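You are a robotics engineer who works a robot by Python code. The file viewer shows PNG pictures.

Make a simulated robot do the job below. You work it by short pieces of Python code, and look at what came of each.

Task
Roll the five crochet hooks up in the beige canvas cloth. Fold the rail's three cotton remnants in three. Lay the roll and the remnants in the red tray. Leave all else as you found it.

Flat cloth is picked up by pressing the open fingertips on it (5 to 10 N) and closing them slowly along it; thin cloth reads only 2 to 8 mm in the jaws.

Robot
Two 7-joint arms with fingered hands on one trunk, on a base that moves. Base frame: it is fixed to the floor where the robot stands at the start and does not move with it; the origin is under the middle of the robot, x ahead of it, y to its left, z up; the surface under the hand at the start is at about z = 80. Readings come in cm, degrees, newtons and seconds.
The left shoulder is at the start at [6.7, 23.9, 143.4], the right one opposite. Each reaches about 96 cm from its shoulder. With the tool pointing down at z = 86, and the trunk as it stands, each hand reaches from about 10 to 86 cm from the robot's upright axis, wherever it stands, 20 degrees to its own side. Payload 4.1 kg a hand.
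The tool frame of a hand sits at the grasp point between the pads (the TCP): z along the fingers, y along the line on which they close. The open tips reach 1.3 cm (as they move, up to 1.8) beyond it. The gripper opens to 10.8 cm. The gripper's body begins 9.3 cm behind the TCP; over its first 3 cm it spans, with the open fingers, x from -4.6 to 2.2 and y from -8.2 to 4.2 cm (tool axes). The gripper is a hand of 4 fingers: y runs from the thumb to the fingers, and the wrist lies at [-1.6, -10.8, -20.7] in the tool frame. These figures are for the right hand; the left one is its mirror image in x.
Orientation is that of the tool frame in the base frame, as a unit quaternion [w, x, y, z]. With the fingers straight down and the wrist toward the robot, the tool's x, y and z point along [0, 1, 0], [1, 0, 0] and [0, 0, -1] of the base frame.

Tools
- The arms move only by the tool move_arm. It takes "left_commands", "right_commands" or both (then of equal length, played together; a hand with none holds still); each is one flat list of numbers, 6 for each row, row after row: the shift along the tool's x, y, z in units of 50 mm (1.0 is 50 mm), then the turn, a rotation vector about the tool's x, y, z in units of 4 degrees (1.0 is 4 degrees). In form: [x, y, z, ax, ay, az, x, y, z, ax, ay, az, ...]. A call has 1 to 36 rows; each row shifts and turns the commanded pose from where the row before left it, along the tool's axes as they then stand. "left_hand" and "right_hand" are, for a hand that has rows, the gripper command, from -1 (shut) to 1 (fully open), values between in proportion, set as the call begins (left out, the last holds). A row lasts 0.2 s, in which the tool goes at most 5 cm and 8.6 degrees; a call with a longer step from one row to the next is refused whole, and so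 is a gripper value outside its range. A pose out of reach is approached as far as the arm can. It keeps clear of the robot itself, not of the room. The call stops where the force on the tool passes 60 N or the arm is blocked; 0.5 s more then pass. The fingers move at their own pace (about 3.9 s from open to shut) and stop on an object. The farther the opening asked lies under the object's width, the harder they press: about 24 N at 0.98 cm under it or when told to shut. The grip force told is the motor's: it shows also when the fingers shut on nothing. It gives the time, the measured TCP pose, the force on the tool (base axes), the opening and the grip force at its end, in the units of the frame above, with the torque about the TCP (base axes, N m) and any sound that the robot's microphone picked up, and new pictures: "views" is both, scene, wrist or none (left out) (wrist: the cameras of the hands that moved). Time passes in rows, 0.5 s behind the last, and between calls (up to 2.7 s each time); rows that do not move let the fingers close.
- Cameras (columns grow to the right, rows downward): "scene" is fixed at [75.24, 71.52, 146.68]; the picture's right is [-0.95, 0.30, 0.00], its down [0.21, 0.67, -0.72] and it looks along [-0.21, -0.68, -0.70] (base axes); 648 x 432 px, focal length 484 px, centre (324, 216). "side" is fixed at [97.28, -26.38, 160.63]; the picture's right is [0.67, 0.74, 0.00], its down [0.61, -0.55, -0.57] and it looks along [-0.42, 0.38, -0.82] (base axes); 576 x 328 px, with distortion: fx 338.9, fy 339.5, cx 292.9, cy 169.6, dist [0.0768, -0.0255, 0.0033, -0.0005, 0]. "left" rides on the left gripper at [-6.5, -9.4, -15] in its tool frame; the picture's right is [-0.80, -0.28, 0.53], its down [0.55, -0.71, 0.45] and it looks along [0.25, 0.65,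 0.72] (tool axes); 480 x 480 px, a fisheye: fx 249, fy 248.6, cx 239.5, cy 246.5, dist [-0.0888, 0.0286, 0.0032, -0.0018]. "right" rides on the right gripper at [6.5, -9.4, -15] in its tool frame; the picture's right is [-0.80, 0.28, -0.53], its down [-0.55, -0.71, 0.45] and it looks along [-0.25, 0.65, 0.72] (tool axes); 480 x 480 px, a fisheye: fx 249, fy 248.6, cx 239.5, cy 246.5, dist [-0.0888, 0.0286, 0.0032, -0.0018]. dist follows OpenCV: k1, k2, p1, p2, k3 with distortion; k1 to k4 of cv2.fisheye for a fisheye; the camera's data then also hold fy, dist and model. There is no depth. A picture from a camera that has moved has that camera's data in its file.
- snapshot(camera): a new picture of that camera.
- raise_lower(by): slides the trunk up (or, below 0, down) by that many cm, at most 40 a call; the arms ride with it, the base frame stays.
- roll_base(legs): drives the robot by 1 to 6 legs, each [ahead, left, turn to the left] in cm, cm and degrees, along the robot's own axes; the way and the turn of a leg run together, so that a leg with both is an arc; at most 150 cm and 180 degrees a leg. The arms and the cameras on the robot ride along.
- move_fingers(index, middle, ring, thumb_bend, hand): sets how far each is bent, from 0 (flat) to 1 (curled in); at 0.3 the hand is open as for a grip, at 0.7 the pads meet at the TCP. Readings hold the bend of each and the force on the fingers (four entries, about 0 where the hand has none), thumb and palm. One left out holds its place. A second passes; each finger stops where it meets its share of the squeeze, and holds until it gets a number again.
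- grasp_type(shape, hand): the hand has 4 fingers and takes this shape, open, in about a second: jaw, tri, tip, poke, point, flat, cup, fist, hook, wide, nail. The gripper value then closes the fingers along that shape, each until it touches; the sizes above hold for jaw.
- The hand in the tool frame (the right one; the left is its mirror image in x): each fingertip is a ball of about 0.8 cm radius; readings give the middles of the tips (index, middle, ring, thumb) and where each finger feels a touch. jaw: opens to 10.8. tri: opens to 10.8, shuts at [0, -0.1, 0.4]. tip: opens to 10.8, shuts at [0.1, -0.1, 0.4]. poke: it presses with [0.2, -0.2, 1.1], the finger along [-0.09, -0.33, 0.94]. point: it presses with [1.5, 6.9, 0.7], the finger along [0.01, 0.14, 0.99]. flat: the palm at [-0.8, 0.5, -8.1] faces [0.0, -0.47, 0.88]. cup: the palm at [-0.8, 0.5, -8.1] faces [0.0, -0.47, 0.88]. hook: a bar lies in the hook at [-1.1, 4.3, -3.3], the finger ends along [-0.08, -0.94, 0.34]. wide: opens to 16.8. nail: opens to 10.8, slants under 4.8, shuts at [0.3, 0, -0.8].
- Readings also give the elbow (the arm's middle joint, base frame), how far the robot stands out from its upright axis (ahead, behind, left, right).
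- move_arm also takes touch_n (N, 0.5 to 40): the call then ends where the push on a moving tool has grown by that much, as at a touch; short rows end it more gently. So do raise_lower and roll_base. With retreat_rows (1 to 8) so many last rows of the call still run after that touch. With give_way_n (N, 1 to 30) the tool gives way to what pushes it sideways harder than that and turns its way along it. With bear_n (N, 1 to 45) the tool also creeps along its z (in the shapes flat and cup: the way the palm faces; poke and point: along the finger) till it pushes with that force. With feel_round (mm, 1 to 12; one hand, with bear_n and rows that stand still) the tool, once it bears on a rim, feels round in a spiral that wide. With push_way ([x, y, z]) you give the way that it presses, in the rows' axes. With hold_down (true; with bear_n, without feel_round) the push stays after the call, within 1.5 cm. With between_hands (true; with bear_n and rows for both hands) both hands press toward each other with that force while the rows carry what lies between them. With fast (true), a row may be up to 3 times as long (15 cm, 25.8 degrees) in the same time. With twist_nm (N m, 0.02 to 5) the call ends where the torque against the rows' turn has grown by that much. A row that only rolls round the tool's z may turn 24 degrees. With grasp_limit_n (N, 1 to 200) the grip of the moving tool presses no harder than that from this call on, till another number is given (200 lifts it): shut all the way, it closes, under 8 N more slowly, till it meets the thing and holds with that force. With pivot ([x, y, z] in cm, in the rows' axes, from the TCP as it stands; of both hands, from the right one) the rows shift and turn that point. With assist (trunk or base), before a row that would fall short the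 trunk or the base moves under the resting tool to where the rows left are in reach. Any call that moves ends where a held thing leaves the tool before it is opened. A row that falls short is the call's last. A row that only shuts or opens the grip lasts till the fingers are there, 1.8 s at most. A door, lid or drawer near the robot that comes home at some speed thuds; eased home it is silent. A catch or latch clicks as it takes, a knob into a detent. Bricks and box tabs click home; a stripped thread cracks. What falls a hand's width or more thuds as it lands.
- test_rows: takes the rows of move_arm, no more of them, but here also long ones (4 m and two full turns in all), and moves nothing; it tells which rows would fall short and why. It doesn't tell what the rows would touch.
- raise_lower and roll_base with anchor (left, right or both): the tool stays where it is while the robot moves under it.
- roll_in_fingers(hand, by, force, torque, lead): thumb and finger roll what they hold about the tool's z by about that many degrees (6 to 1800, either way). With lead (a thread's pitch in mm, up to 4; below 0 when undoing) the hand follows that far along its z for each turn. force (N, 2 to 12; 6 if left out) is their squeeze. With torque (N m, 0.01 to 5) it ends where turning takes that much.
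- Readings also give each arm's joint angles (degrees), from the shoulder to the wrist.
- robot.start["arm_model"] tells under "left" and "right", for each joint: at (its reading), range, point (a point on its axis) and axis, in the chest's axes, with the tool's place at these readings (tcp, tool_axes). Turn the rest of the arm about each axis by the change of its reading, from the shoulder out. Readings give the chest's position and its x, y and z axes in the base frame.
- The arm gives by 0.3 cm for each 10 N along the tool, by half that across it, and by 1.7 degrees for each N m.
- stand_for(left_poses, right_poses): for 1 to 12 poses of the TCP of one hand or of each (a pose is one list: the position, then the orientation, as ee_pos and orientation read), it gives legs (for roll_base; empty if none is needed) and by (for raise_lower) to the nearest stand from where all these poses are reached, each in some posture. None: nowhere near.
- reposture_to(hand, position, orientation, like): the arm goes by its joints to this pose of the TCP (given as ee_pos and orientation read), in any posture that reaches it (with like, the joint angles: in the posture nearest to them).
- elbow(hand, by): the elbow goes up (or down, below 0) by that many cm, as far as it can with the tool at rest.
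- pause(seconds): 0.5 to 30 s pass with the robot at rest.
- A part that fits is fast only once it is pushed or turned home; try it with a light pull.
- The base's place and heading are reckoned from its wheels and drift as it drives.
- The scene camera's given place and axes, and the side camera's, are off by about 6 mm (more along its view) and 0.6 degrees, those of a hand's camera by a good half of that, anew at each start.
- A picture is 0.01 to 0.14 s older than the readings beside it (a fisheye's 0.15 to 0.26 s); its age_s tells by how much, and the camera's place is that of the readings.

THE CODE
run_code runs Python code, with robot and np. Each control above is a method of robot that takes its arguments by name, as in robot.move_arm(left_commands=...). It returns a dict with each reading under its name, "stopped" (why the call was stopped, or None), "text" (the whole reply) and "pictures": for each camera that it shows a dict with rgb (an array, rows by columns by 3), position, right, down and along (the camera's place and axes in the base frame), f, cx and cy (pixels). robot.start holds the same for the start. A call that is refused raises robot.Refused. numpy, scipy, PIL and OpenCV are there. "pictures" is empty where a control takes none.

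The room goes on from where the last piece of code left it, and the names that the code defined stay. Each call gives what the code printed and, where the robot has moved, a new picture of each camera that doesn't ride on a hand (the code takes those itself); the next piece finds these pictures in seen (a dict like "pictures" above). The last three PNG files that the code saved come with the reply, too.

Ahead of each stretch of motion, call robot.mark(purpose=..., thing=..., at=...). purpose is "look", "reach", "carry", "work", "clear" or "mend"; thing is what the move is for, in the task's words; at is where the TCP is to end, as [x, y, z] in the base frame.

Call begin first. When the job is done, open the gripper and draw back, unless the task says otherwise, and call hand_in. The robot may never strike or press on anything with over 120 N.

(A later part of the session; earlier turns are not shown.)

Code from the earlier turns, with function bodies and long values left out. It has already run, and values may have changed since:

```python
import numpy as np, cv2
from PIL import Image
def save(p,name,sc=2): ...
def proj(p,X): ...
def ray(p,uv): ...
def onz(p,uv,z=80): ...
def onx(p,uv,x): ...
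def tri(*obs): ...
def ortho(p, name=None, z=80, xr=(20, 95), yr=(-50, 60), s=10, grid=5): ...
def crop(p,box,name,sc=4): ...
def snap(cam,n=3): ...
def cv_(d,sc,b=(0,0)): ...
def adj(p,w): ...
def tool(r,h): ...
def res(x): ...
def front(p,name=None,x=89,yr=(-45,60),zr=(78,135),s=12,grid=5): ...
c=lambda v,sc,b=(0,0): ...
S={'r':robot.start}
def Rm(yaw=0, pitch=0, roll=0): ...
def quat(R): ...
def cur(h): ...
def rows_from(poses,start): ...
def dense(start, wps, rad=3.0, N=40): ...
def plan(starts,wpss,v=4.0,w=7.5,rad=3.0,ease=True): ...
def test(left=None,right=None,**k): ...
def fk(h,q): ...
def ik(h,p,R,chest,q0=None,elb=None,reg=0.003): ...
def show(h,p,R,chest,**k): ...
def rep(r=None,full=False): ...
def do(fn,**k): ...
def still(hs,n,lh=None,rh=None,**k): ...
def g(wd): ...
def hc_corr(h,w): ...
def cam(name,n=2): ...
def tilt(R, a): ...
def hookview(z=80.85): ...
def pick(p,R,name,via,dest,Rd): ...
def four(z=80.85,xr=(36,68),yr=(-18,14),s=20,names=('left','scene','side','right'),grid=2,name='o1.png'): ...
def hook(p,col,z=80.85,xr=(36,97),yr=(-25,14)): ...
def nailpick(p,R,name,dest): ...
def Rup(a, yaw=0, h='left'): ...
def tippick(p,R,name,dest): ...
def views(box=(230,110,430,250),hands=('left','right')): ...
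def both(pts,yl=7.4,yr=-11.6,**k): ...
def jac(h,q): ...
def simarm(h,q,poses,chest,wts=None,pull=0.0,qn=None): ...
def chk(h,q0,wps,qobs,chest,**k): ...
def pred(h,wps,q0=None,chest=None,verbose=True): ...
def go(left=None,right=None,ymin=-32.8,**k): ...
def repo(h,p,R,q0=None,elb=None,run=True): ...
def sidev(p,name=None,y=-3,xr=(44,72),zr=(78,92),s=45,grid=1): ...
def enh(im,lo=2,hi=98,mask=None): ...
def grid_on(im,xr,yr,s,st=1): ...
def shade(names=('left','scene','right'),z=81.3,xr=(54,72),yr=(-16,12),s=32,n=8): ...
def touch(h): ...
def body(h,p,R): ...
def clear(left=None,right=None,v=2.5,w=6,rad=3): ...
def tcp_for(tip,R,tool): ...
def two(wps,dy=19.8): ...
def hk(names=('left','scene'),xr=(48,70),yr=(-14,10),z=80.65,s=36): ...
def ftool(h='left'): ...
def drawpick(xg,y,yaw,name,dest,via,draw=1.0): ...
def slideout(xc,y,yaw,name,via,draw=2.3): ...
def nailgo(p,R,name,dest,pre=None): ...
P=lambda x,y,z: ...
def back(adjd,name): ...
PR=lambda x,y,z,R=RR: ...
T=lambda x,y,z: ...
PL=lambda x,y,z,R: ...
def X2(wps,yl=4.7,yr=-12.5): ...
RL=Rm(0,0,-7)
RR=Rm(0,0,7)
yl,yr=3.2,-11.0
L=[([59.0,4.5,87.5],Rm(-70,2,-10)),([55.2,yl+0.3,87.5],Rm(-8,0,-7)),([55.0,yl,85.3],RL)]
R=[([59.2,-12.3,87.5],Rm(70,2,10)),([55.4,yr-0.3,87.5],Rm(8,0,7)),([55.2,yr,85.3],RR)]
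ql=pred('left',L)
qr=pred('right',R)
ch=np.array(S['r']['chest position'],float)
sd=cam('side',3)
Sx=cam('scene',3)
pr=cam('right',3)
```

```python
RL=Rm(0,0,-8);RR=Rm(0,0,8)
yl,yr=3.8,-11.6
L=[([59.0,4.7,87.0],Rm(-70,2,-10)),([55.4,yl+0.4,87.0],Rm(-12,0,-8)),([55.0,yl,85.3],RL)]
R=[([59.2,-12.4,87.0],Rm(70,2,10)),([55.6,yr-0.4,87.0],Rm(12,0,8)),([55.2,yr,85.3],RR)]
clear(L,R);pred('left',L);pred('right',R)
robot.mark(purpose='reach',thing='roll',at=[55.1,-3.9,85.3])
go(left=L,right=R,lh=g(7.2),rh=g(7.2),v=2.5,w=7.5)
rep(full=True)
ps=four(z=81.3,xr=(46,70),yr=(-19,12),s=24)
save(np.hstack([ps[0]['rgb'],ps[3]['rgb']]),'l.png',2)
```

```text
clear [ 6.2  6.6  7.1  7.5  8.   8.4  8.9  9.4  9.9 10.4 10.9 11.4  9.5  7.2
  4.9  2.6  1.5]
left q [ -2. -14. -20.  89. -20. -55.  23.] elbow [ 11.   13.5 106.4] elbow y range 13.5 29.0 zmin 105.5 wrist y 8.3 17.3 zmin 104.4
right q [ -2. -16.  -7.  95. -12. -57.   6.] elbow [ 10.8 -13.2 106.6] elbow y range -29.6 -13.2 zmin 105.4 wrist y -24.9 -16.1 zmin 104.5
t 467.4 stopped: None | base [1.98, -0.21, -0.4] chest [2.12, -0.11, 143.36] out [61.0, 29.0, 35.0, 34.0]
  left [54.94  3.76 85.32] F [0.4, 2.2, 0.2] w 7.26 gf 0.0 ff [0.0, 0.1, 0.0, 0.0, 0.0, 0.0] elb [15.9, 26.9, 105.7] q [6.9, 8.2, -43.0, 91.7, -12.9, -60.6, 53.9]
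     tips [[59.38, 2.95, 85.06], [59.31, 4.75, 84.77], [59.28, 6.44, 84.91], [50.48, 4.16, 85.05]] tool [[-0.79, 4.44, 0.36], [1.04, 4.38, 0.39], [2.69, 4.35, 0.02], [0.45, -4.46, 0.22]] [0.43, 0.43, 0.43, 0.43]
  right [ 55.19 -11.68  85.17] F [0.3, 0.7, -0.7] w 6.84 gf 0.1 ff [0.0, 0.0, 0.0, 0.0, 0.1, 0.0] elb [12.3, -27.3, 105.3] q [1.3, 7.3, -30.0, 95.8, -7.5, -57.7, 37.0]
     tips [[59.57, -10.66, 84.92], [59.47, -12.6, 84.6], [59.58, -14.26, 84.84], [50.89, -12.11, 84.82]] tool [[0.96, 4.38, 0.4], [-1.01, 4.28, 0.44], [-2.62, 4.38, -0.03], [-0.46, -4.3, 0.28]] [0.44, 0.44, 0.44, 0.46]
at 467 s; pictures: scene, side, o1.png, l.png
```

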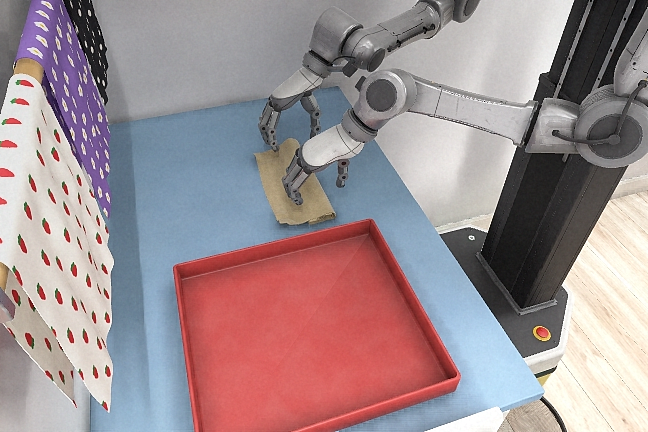

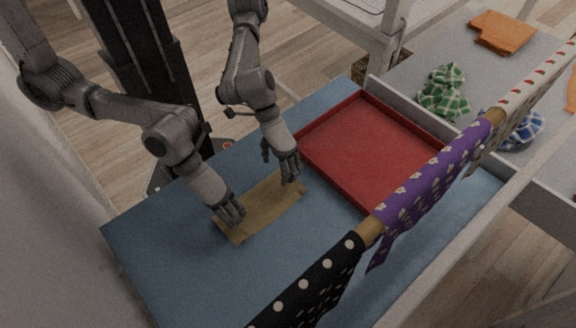

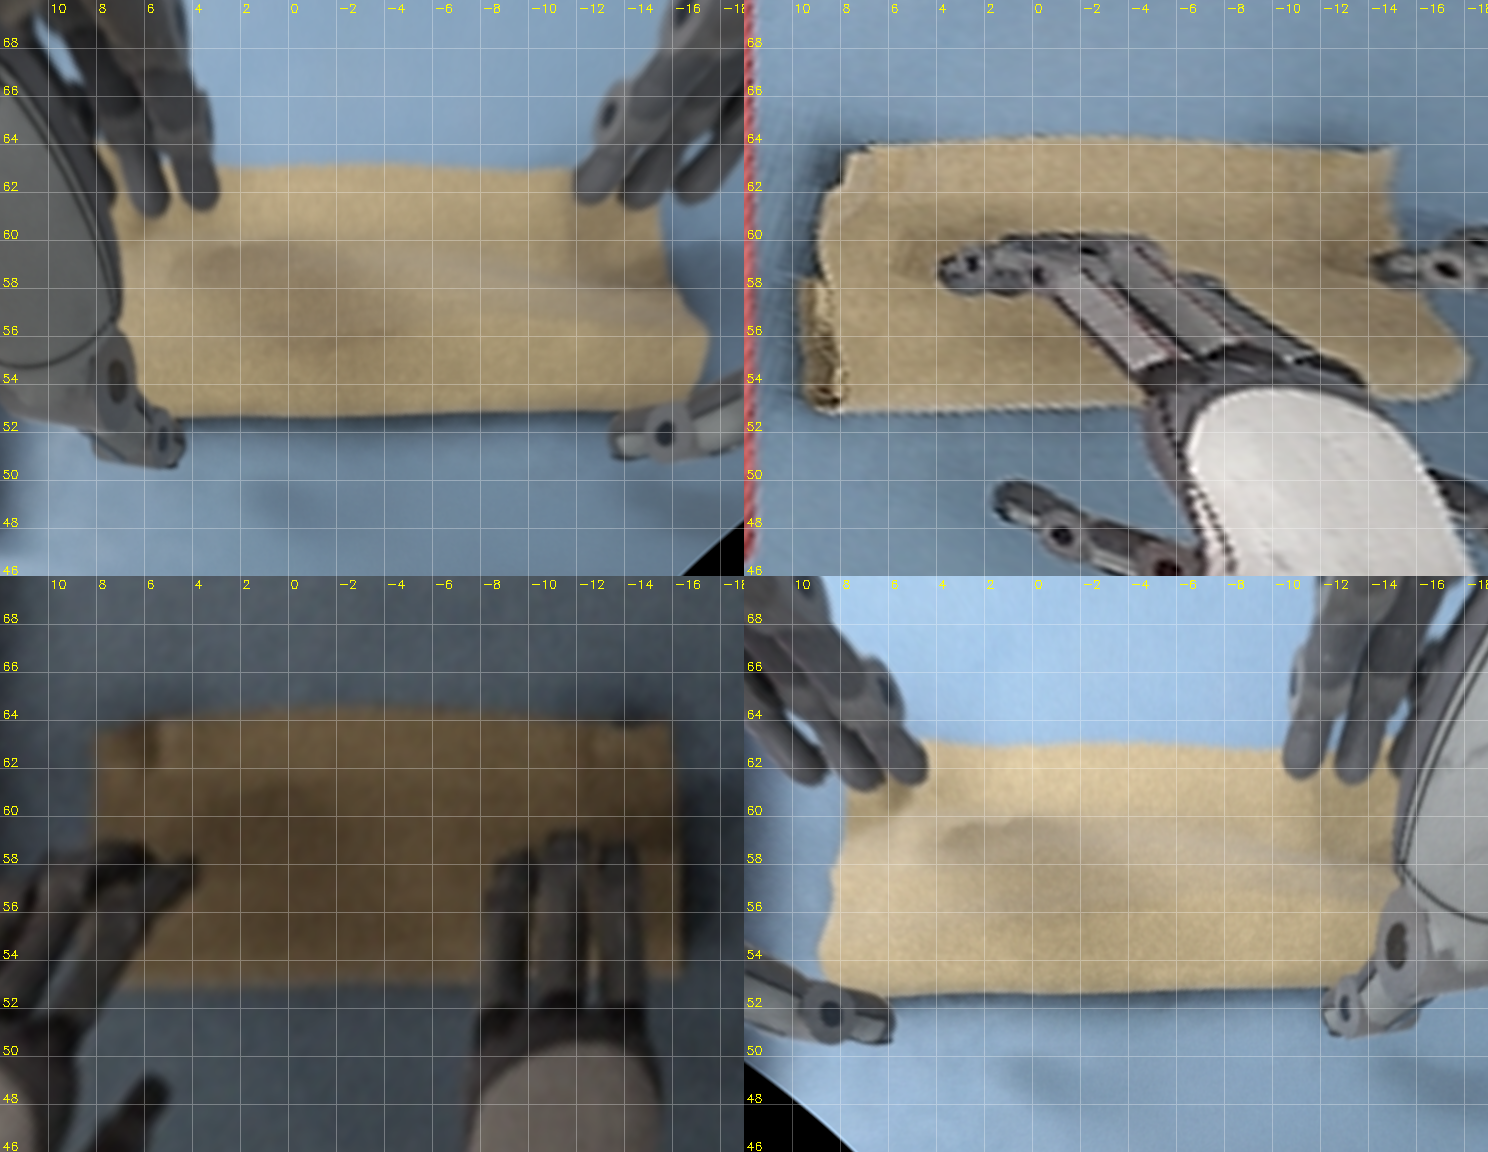

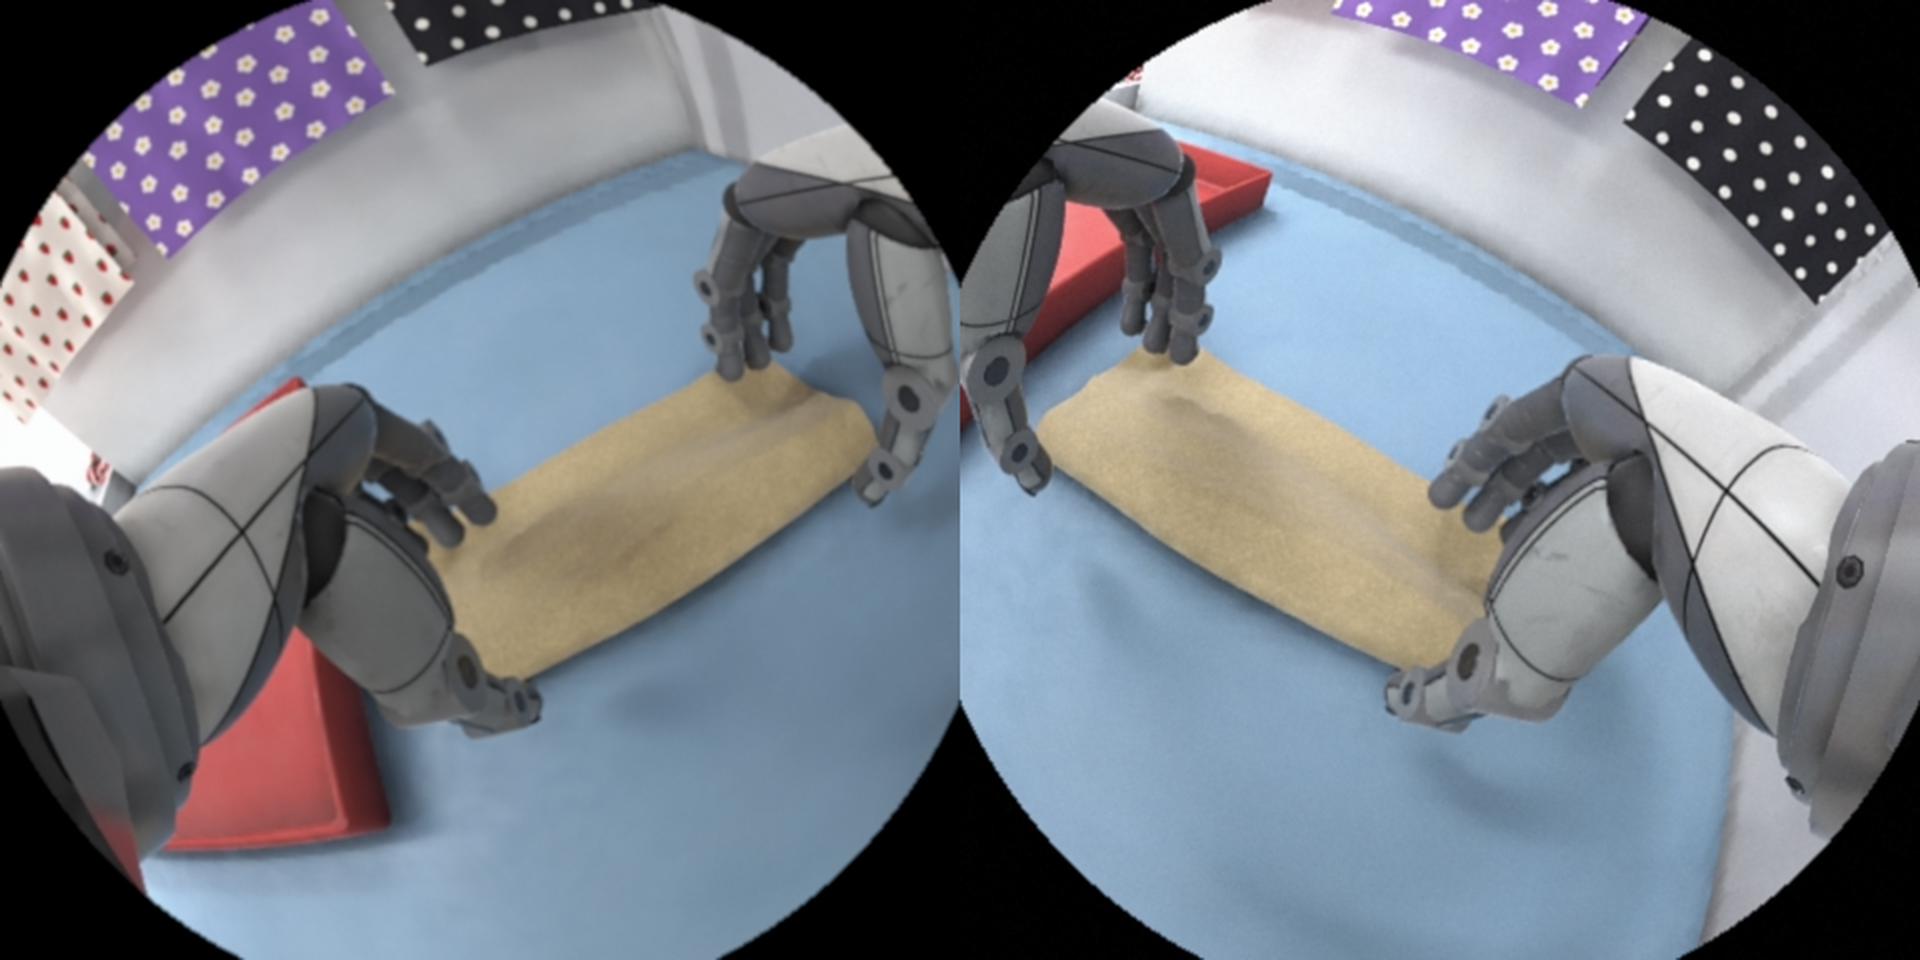

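```python
ps=[cam(n,8) for n in('left','scene','side','right')]
ims=[]
for p in ps:
    a=ortho(p,None,z=81.5,xr=(49,67),yr=(-18,11),s=26,grid=0 if False else 2)
    gr=a.astype(float).mean(2);m=np.median(gr[130:330,150:600])
    ims.append(np.clip((gr/m-1)*450+128,0,255).astype(np.uint8))
Image.fromarray(np.vstack([np.hstack(ims[:2]),np.hstack(ims[2:])])).save('o1.png')
```

```text
at 467 s; pictures: o1.png
```

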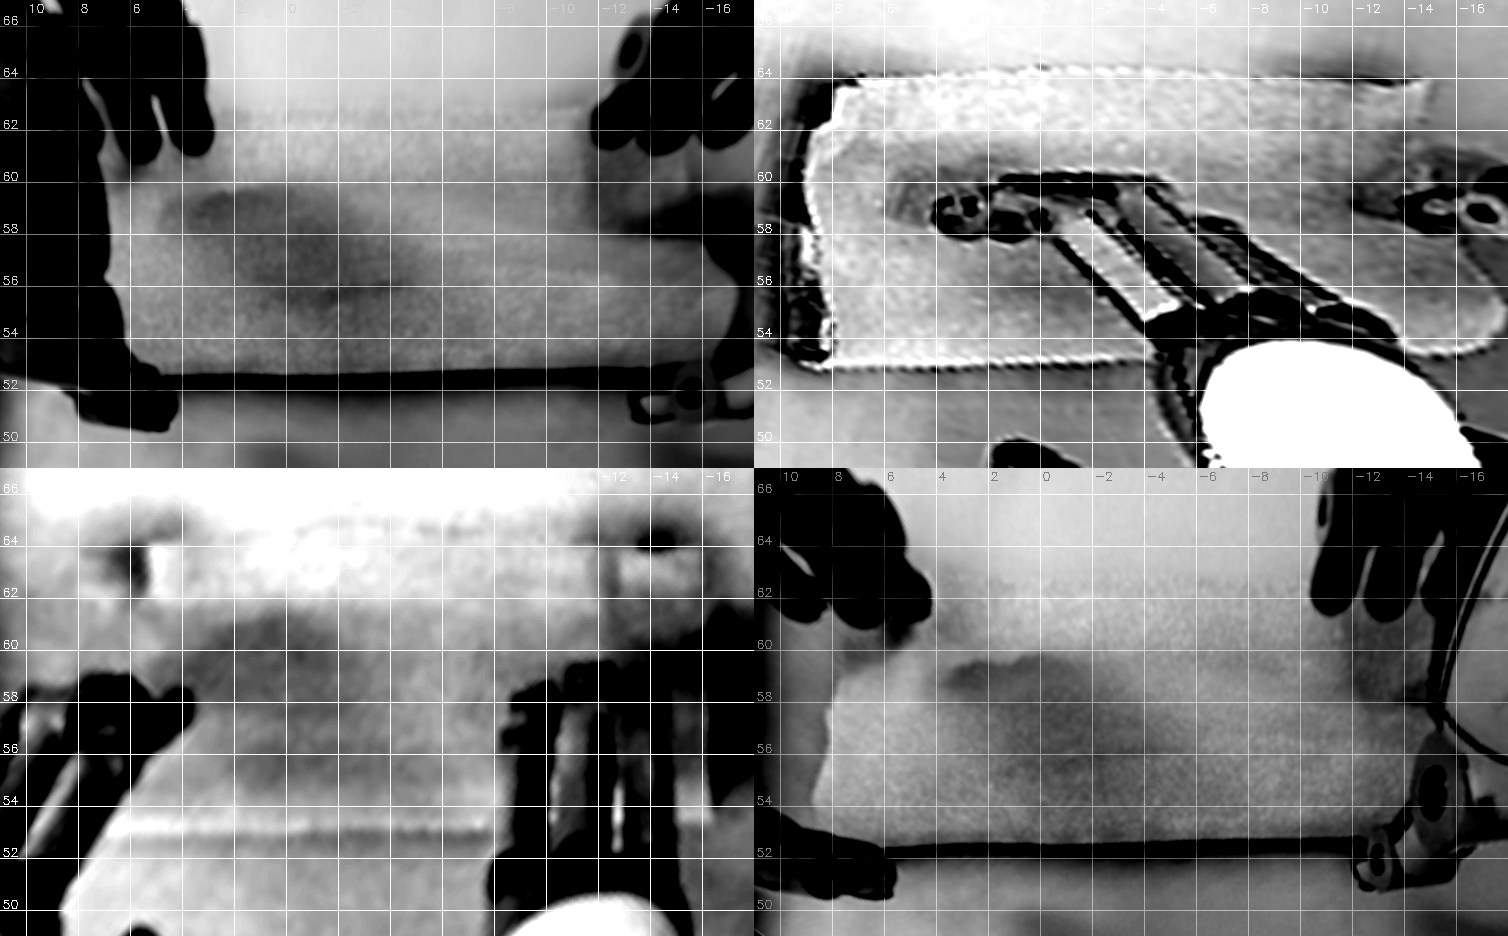

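```python
RL=Rm(0,2,-8);RR=Rm(0,2,8)
yl,yr=3.7,-11.4
robot.mark(purpose='reach',thing='roll',at=[55.5,-3.9,81.7])
L=[([55.5,yl,83.6],RL),([55.5,yl,81.7],RL)];R=[([55.35,yr,83.6],RR),([55.35,yr,81.7],RR)]
clear(L,R)
r=go(left=L,right=R,v=0.7,w=3,rad=1,touch_n=7)
rep(full=True)
if not r['stopped']:
    still(('left','right'),10,lh=-1,rh=-1,grasp_limit_n=5)
    rep(full=True)
Sx,pp=views()
```

```text
clear [1.2 1.1]
t 469.6 stopped: None | base [1.98, -0.21, -0.4] chest [2.11, -0.11, 143.35] out [61.0, 29.0, 37.0, 39.0]
  left [55.52  3.75 81.71] F [-0.5, 2.1, 0.4] w 7.26 gf 0.0 ff [0.0, 0.0, 0.0, 0.1, 0.0, 0.0] elb [17.6, 28.9, 106.3] q [9.7, 11.6, -49.2, 84.2, -15.6, -53.3, 64.5]
     tips [[59.97, 2.93, 81.6], [59.91, 4.74, 81.32], [59.87, 6.43, 81.45], [51.07, 4.15, 81.29]] tool [[-0.79, 4.44, 0.36], [1.04, 4.38, 0.39], [2.69, 4.35, 0.02], [0.45, -4.46, 0.22]] [0.43, 0.43, 0.43, 0.43]
  right [ 55.38 -11.33  81.76] F [-0.3, -0.6, -0.1] w 6.84 gf 0.1 ff [0.0, 0.0, 0.0, 0.0, 0.0, 0.0] elb [13.9, -31.1, 106.0] q [4.1, 13.6, -39.1, 89.1, -10.5, -50.1, 51.2]
     tips [[59.77, -10.33, 81.63], [59.67, -12.28, 81.32], [59.76, -13.94, 81.56], [51.09, -11.74, 81.29]] tool [[0.96, 4.38, 0.4], [-1.01, 4.28, 0.44], [-2.62, 4.38, -0.03], [-0.46, -4.3, 0.28]] [0.44, 0.44, 0.44, 0.46]
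   > heard: thud
t 475.5 stopped: stopped in row 10 (right hand): the force on the tool passed its limit at 81 N (the readings are from after the stop); the commanded pose is now the measured one | base [1.98, -0.21, -0.4] chest [2.12, -0.13, 143.31] out [59.0, 29.0, 37.0, 39.0]
  left [55.92  3.78 82.55] F [1.7, 0.9, 4.2] w 0.44 gf 4.7 ff [0.0, 0.1, 0.1, 0.1, 0.0, 0.0] elb [17.9, 29.1, 106.3] q [10.0, 11.9, -48.9, 85.5, -15.0, -54.1, 64.0]
     tips [[56.32, 2.85, 82.19], [56.65, 4.66, 82.08], [55.93, 6.42, 82.23], [54.42, 3.65, 82.19]] tool [[-0.87, 0.38, 0.5], [0.94, 0.71, 0.37], [2.66, 0.01, -0.06], [-0.08, -1.51, 0.32]] [0.7, 0.7, 0.72, 0.64]
  right [ 55.66 -11.32  82.58] F [0.9, 0.6, 1.4] w 0.11 gf 5.3 ff [0.0, 0.0, 0.0, 0.0, 0.0, 0.0] elb [14.0, -31.2, 106.0] q [4.2, 13.8, -38.9, 90.4, -10.3, -51.1, 50.9]
     tips [[55.94, -10.5, 82.25], [56.05, -12.2, 82.06], [55.76, -13.94, 82.19], [54.51, -11.22, 82.23]] tool [[0.76, 0.27, 0.45], [-0.95, 0.37, 0.41], [-2.65, 0.09, 0.02], [0.05, -1.16, 0.32]] [0.71, 0.71, 0.72, 0.67]
at 477 s; hardest force stop 81 N; pictures: scene, side, c1.png, l.png
```

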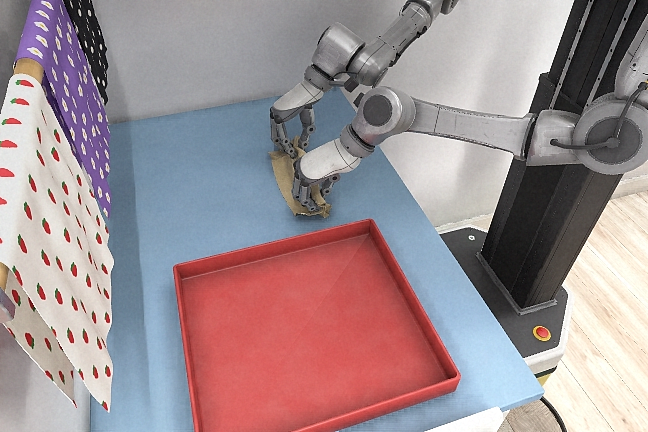

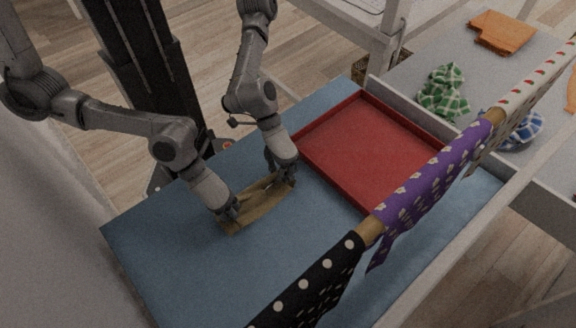

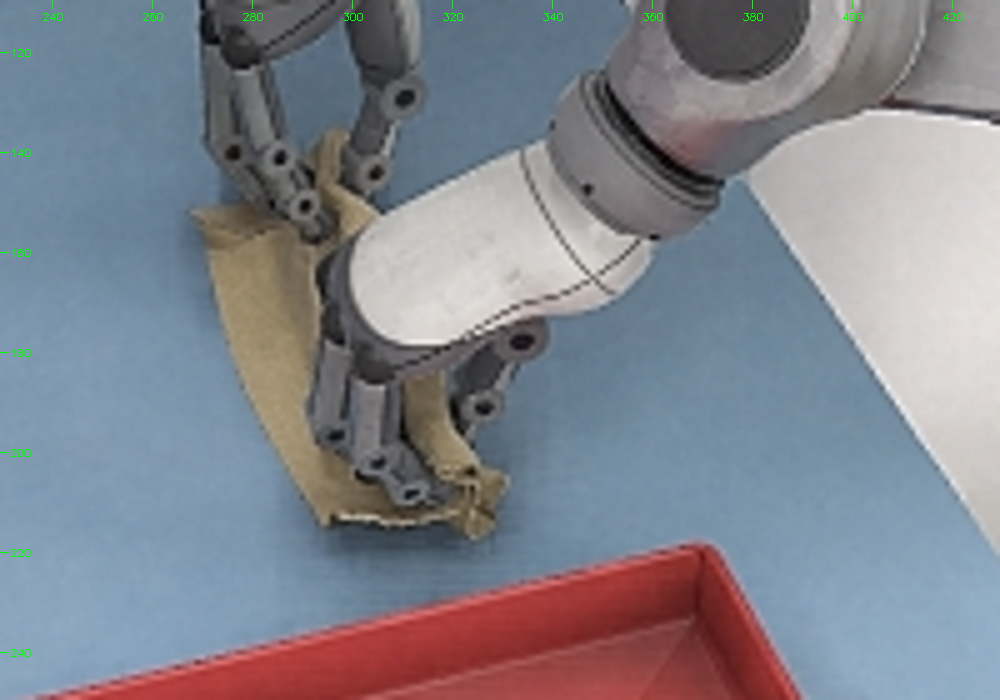

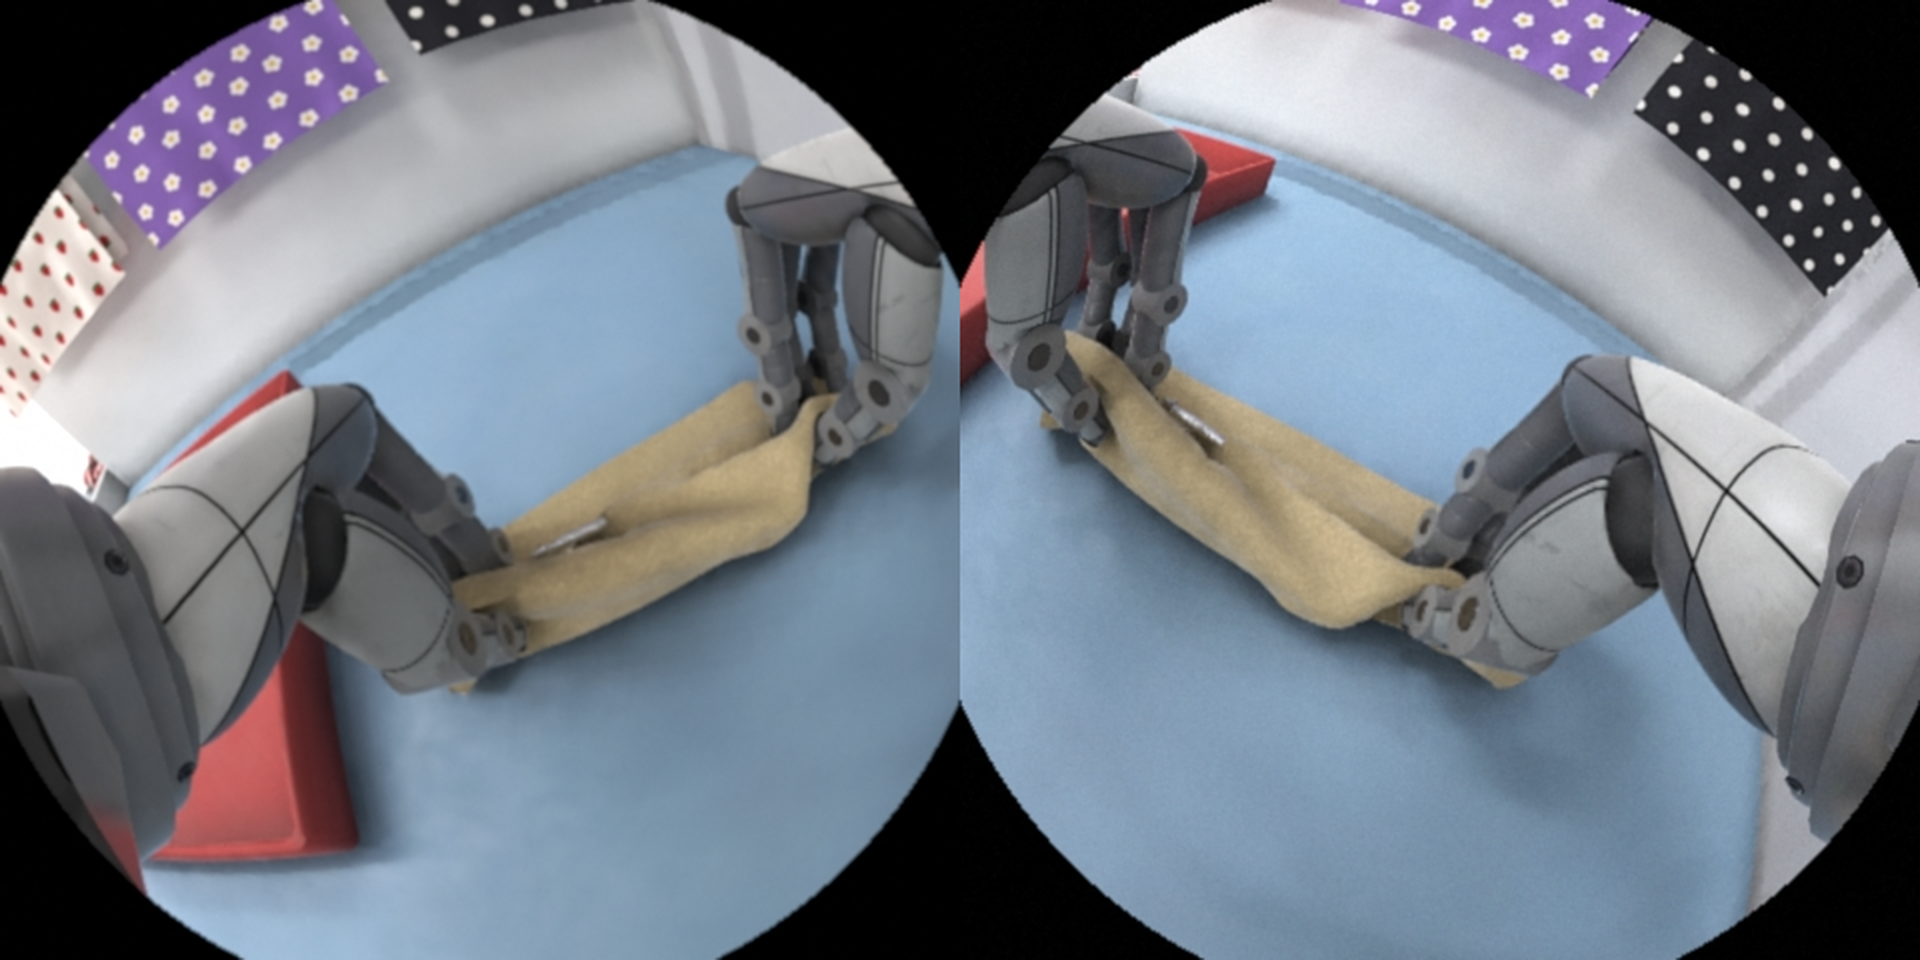

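```python
pl=cam('left',5);pr=cam('right',5);sd=cam('side',6);Sx=cam('scene',5)
a=Image.fromarray(pl['rgb'][170:360,200:470]).resize((1080,760),Image.BICUBIC)
b=Image.fromarray(pr['rgb'][150:360,20:300]).resize((1013,760),Image.BICUBIC)
Image.fromarray(np.hstack([np.array(a),np.array(b)])).save('l.png')
crop(sd,(205,155,315,250),'c2.png',10)
crop(Sx,(260,125,345,225),'c1.png',10)
print(tri((pl,(268,277)),(pr,(104,202))),tri((pl,(303,261)),(pr,(131,220))))
print(S['r']['text'][:1500])
```

```text
(array([56.5 ,  1.47, 82.8 ]), [0.01, 0.01]) (array([56.26, -1.48, 82.87]), [0.05, 0.05])
clock: 475.5
left_ee_pos: [55.92, 3.78, 82.55]
left_orientation: [0.064, 0.705, 0.705, -0.037]
left_wrist_force: [1.7, 0.9, 4.2]
left_mean force: [1.05, 1.71, 6.3]
left_ft_torque: [0.09, 0.56, -0.08]
left_grip_width: 0.44
left_grip_force: 4.7
left_shape: jaw
left_bend: [0.7, 0.7, 0.72, 0.64]
left_finger forces: [0.0, 0.1, 0.1, 0.1, 0.0, 0.0]
left_fingertips: [[-0.87, 0.38, 0.5], [0.94, 0.71, 0.37], [2.66, 0.01, -0.06], [-0.08, -1.51, 0.32]]
left_joint angles: [10.0, 11.9, -48.9, 85.5, -15.0, -54.1, 64.0]
left_elbow: [17.9, 29.1, 106.3]
right_ee_pos: [55.66, -11.32, 82.58]
right_orientation: [-0.036, 0.705, 0.706, 0.063]
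right_wrist_force: [0.9, 0.6, 1.4]
right_mean force: [-0.08, -1.15, 6.42]
right_ft_torque: [-0.31, 0.21, -0.12]
right_grip_width: 0.11
right_grip_force: 5.3
right_shape: jaw
right_bend: [0.71, 0.71, 0.72, 0.67]
right_finger forces: [0.0, 0.0, 0.0, 0.0, 0.0, 0.0]
right_fingertips: [[0.76, 0.27, 0.45], [-0.95, 0.37, 0.41], [-2.65, 0.09, 0.02], [0.05, -1.16, 0.32]]
right_joint angles: [4.2, 13.8, -38.9, 90.4, -10.3, -51.1, 50.9]
right_elbow: [14.0, -31.2, 106.0]
left joints allow a turn about the tool's z of: [360.0, -30.0]
right joints allow a turn about the tool's z of: [30.0, -70.0]
trunk travel left (down, up): [-94.0, 0.0]
robot x, y, heading: [1.98, -0.21, -0.4]
stands out: [59.0, 29.0, 37.0, 39.0]
chest position: [2.12, -0.13, 143.31]
chest axes: [[1.0, -0.0035, -0.0026], [0.0035, 1.0, 0.0002], [0.0026, -0.0003, 1.0]]
heard: thud
stops so far: 2, the harde
at 479 s; pictures: c2.png, c1.png
```

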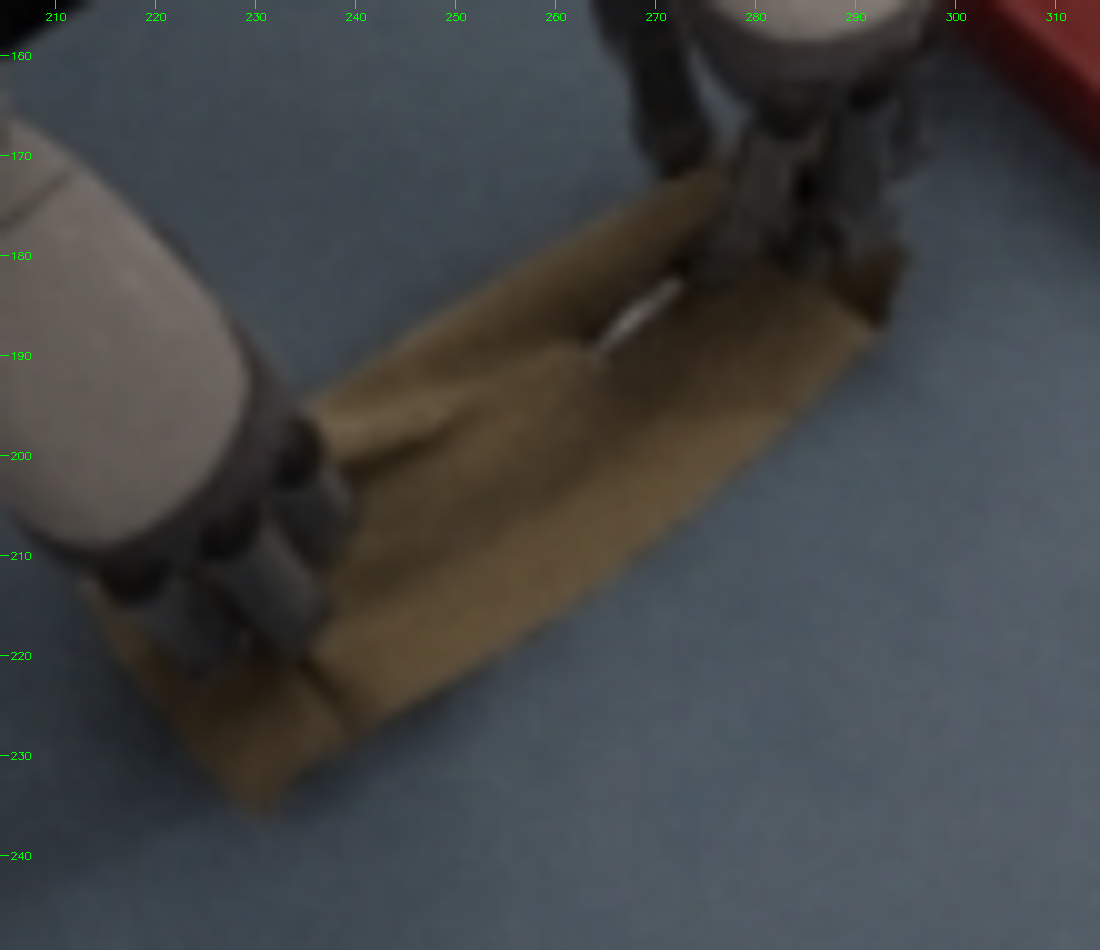

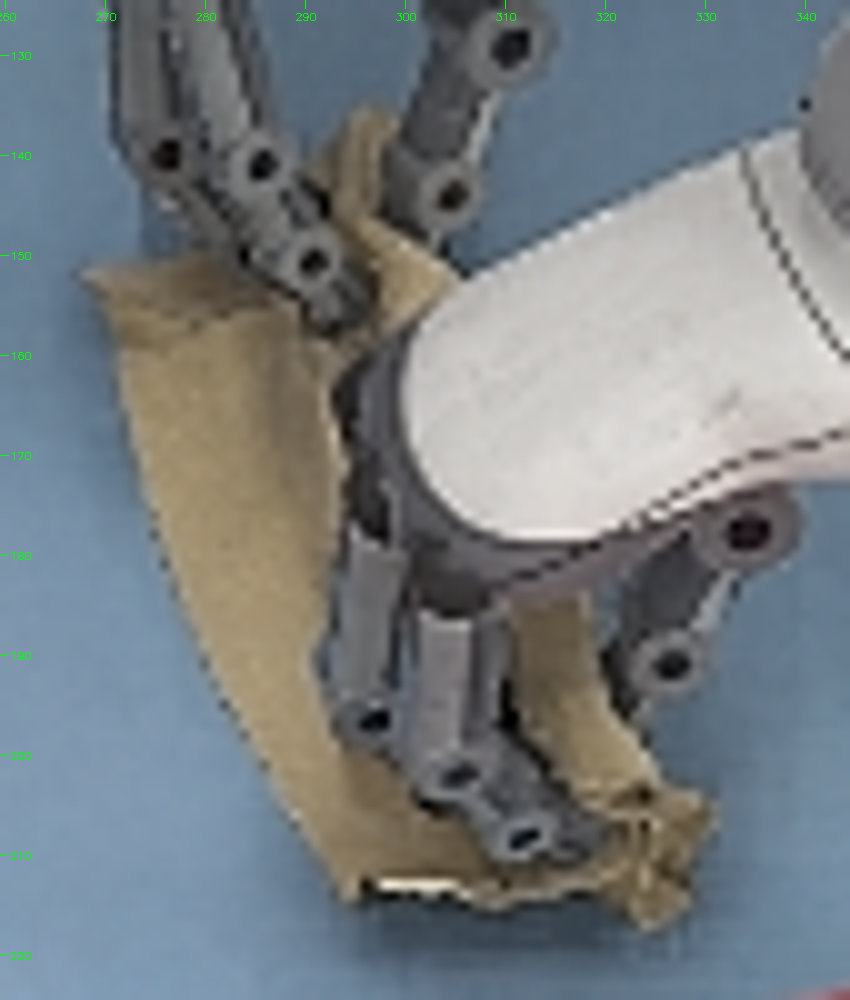

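```python
crop(pl,(215,170,455,355),'c1.png',5);crop(pr,(25,155,295,350),'c2.png',5)
import os;print(os.getcwd())
```

```text
/workdir/runs/start0
at 479 s; pictures: c1.png, c2.png
```

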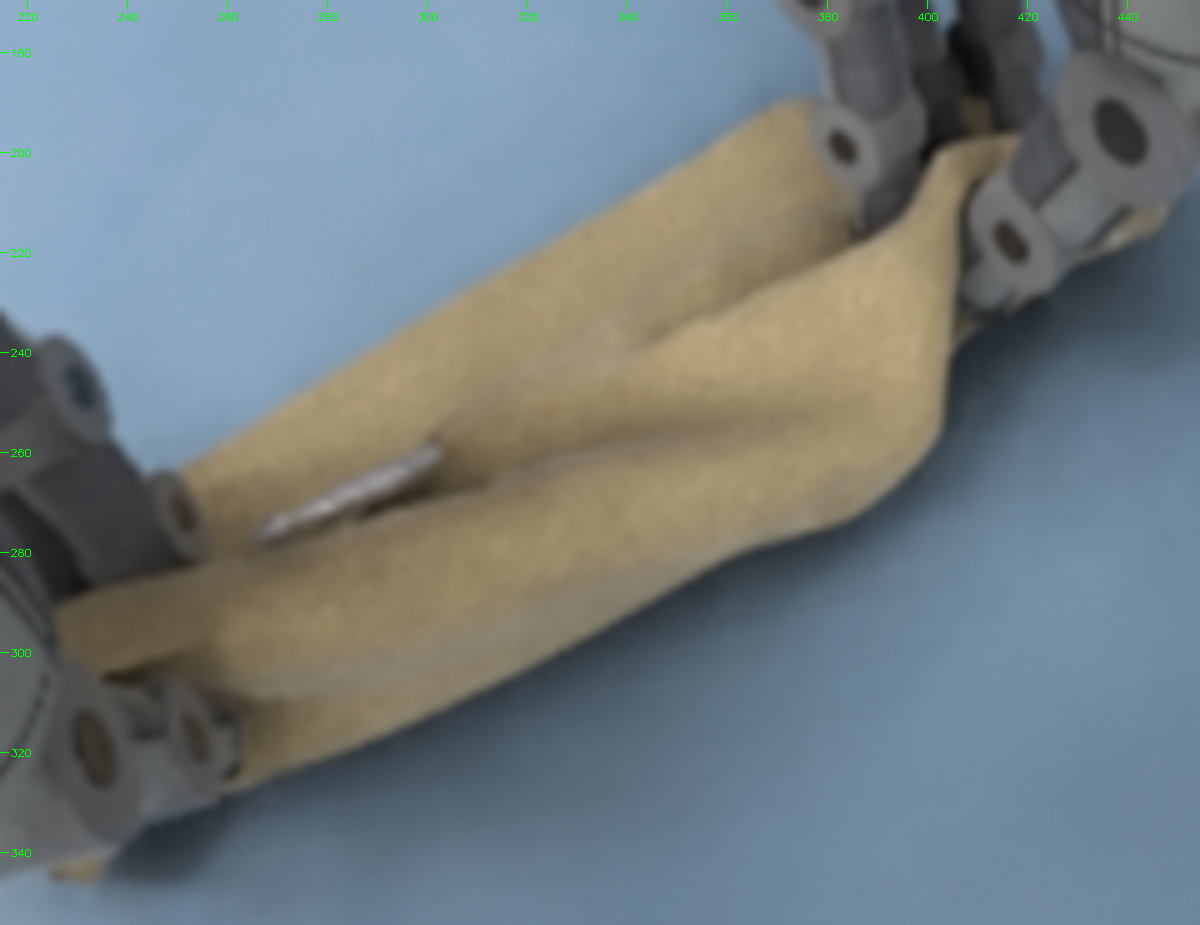

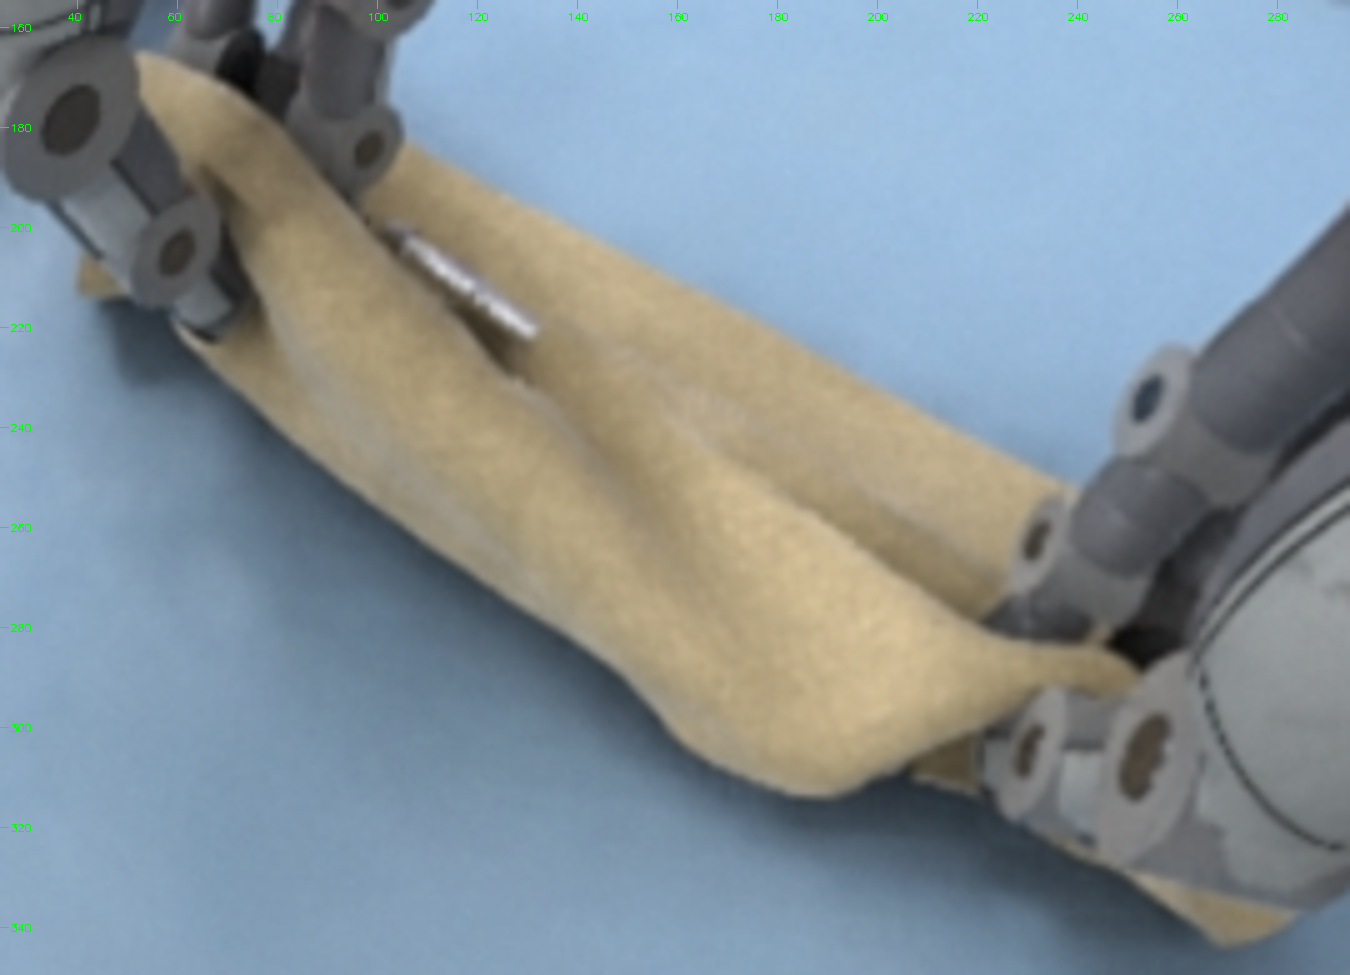

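```python
save(Sx['rgb'],'c1.png',2)
Image.fromarray(np.clip((sd['rgb']/255.)**0.6*300,0,255).astype(np.uint8)).resize((1440,820),Image.BICUBIC).save('c2.png')
ims=[ortho(p,None,z=80.3,xr=(34,98),yr=(-42,16),s=10,grid=10) for p in (pl,Sx,sd,pr)]
Image.fromarray(np.vstack([np.hstack(ims[:2]),np.hstack(ims[2:])])).save('o1.png')
print(S['r']['text'][1400:])
```

```text
035, -0.0026], [0.0035, 1.0, 0.0002], [0.0026, -0.0003, 1.0]]
heard: thud
stops so far: 2, the hardest at 81 N
stopped in row 10 (right hand): the force on the tool passed its limit at 81 N (the readings are from after the stop); the commanded pose is now the measured one
at 479 s; pictures: c1.png, c2.png, o1.png
```

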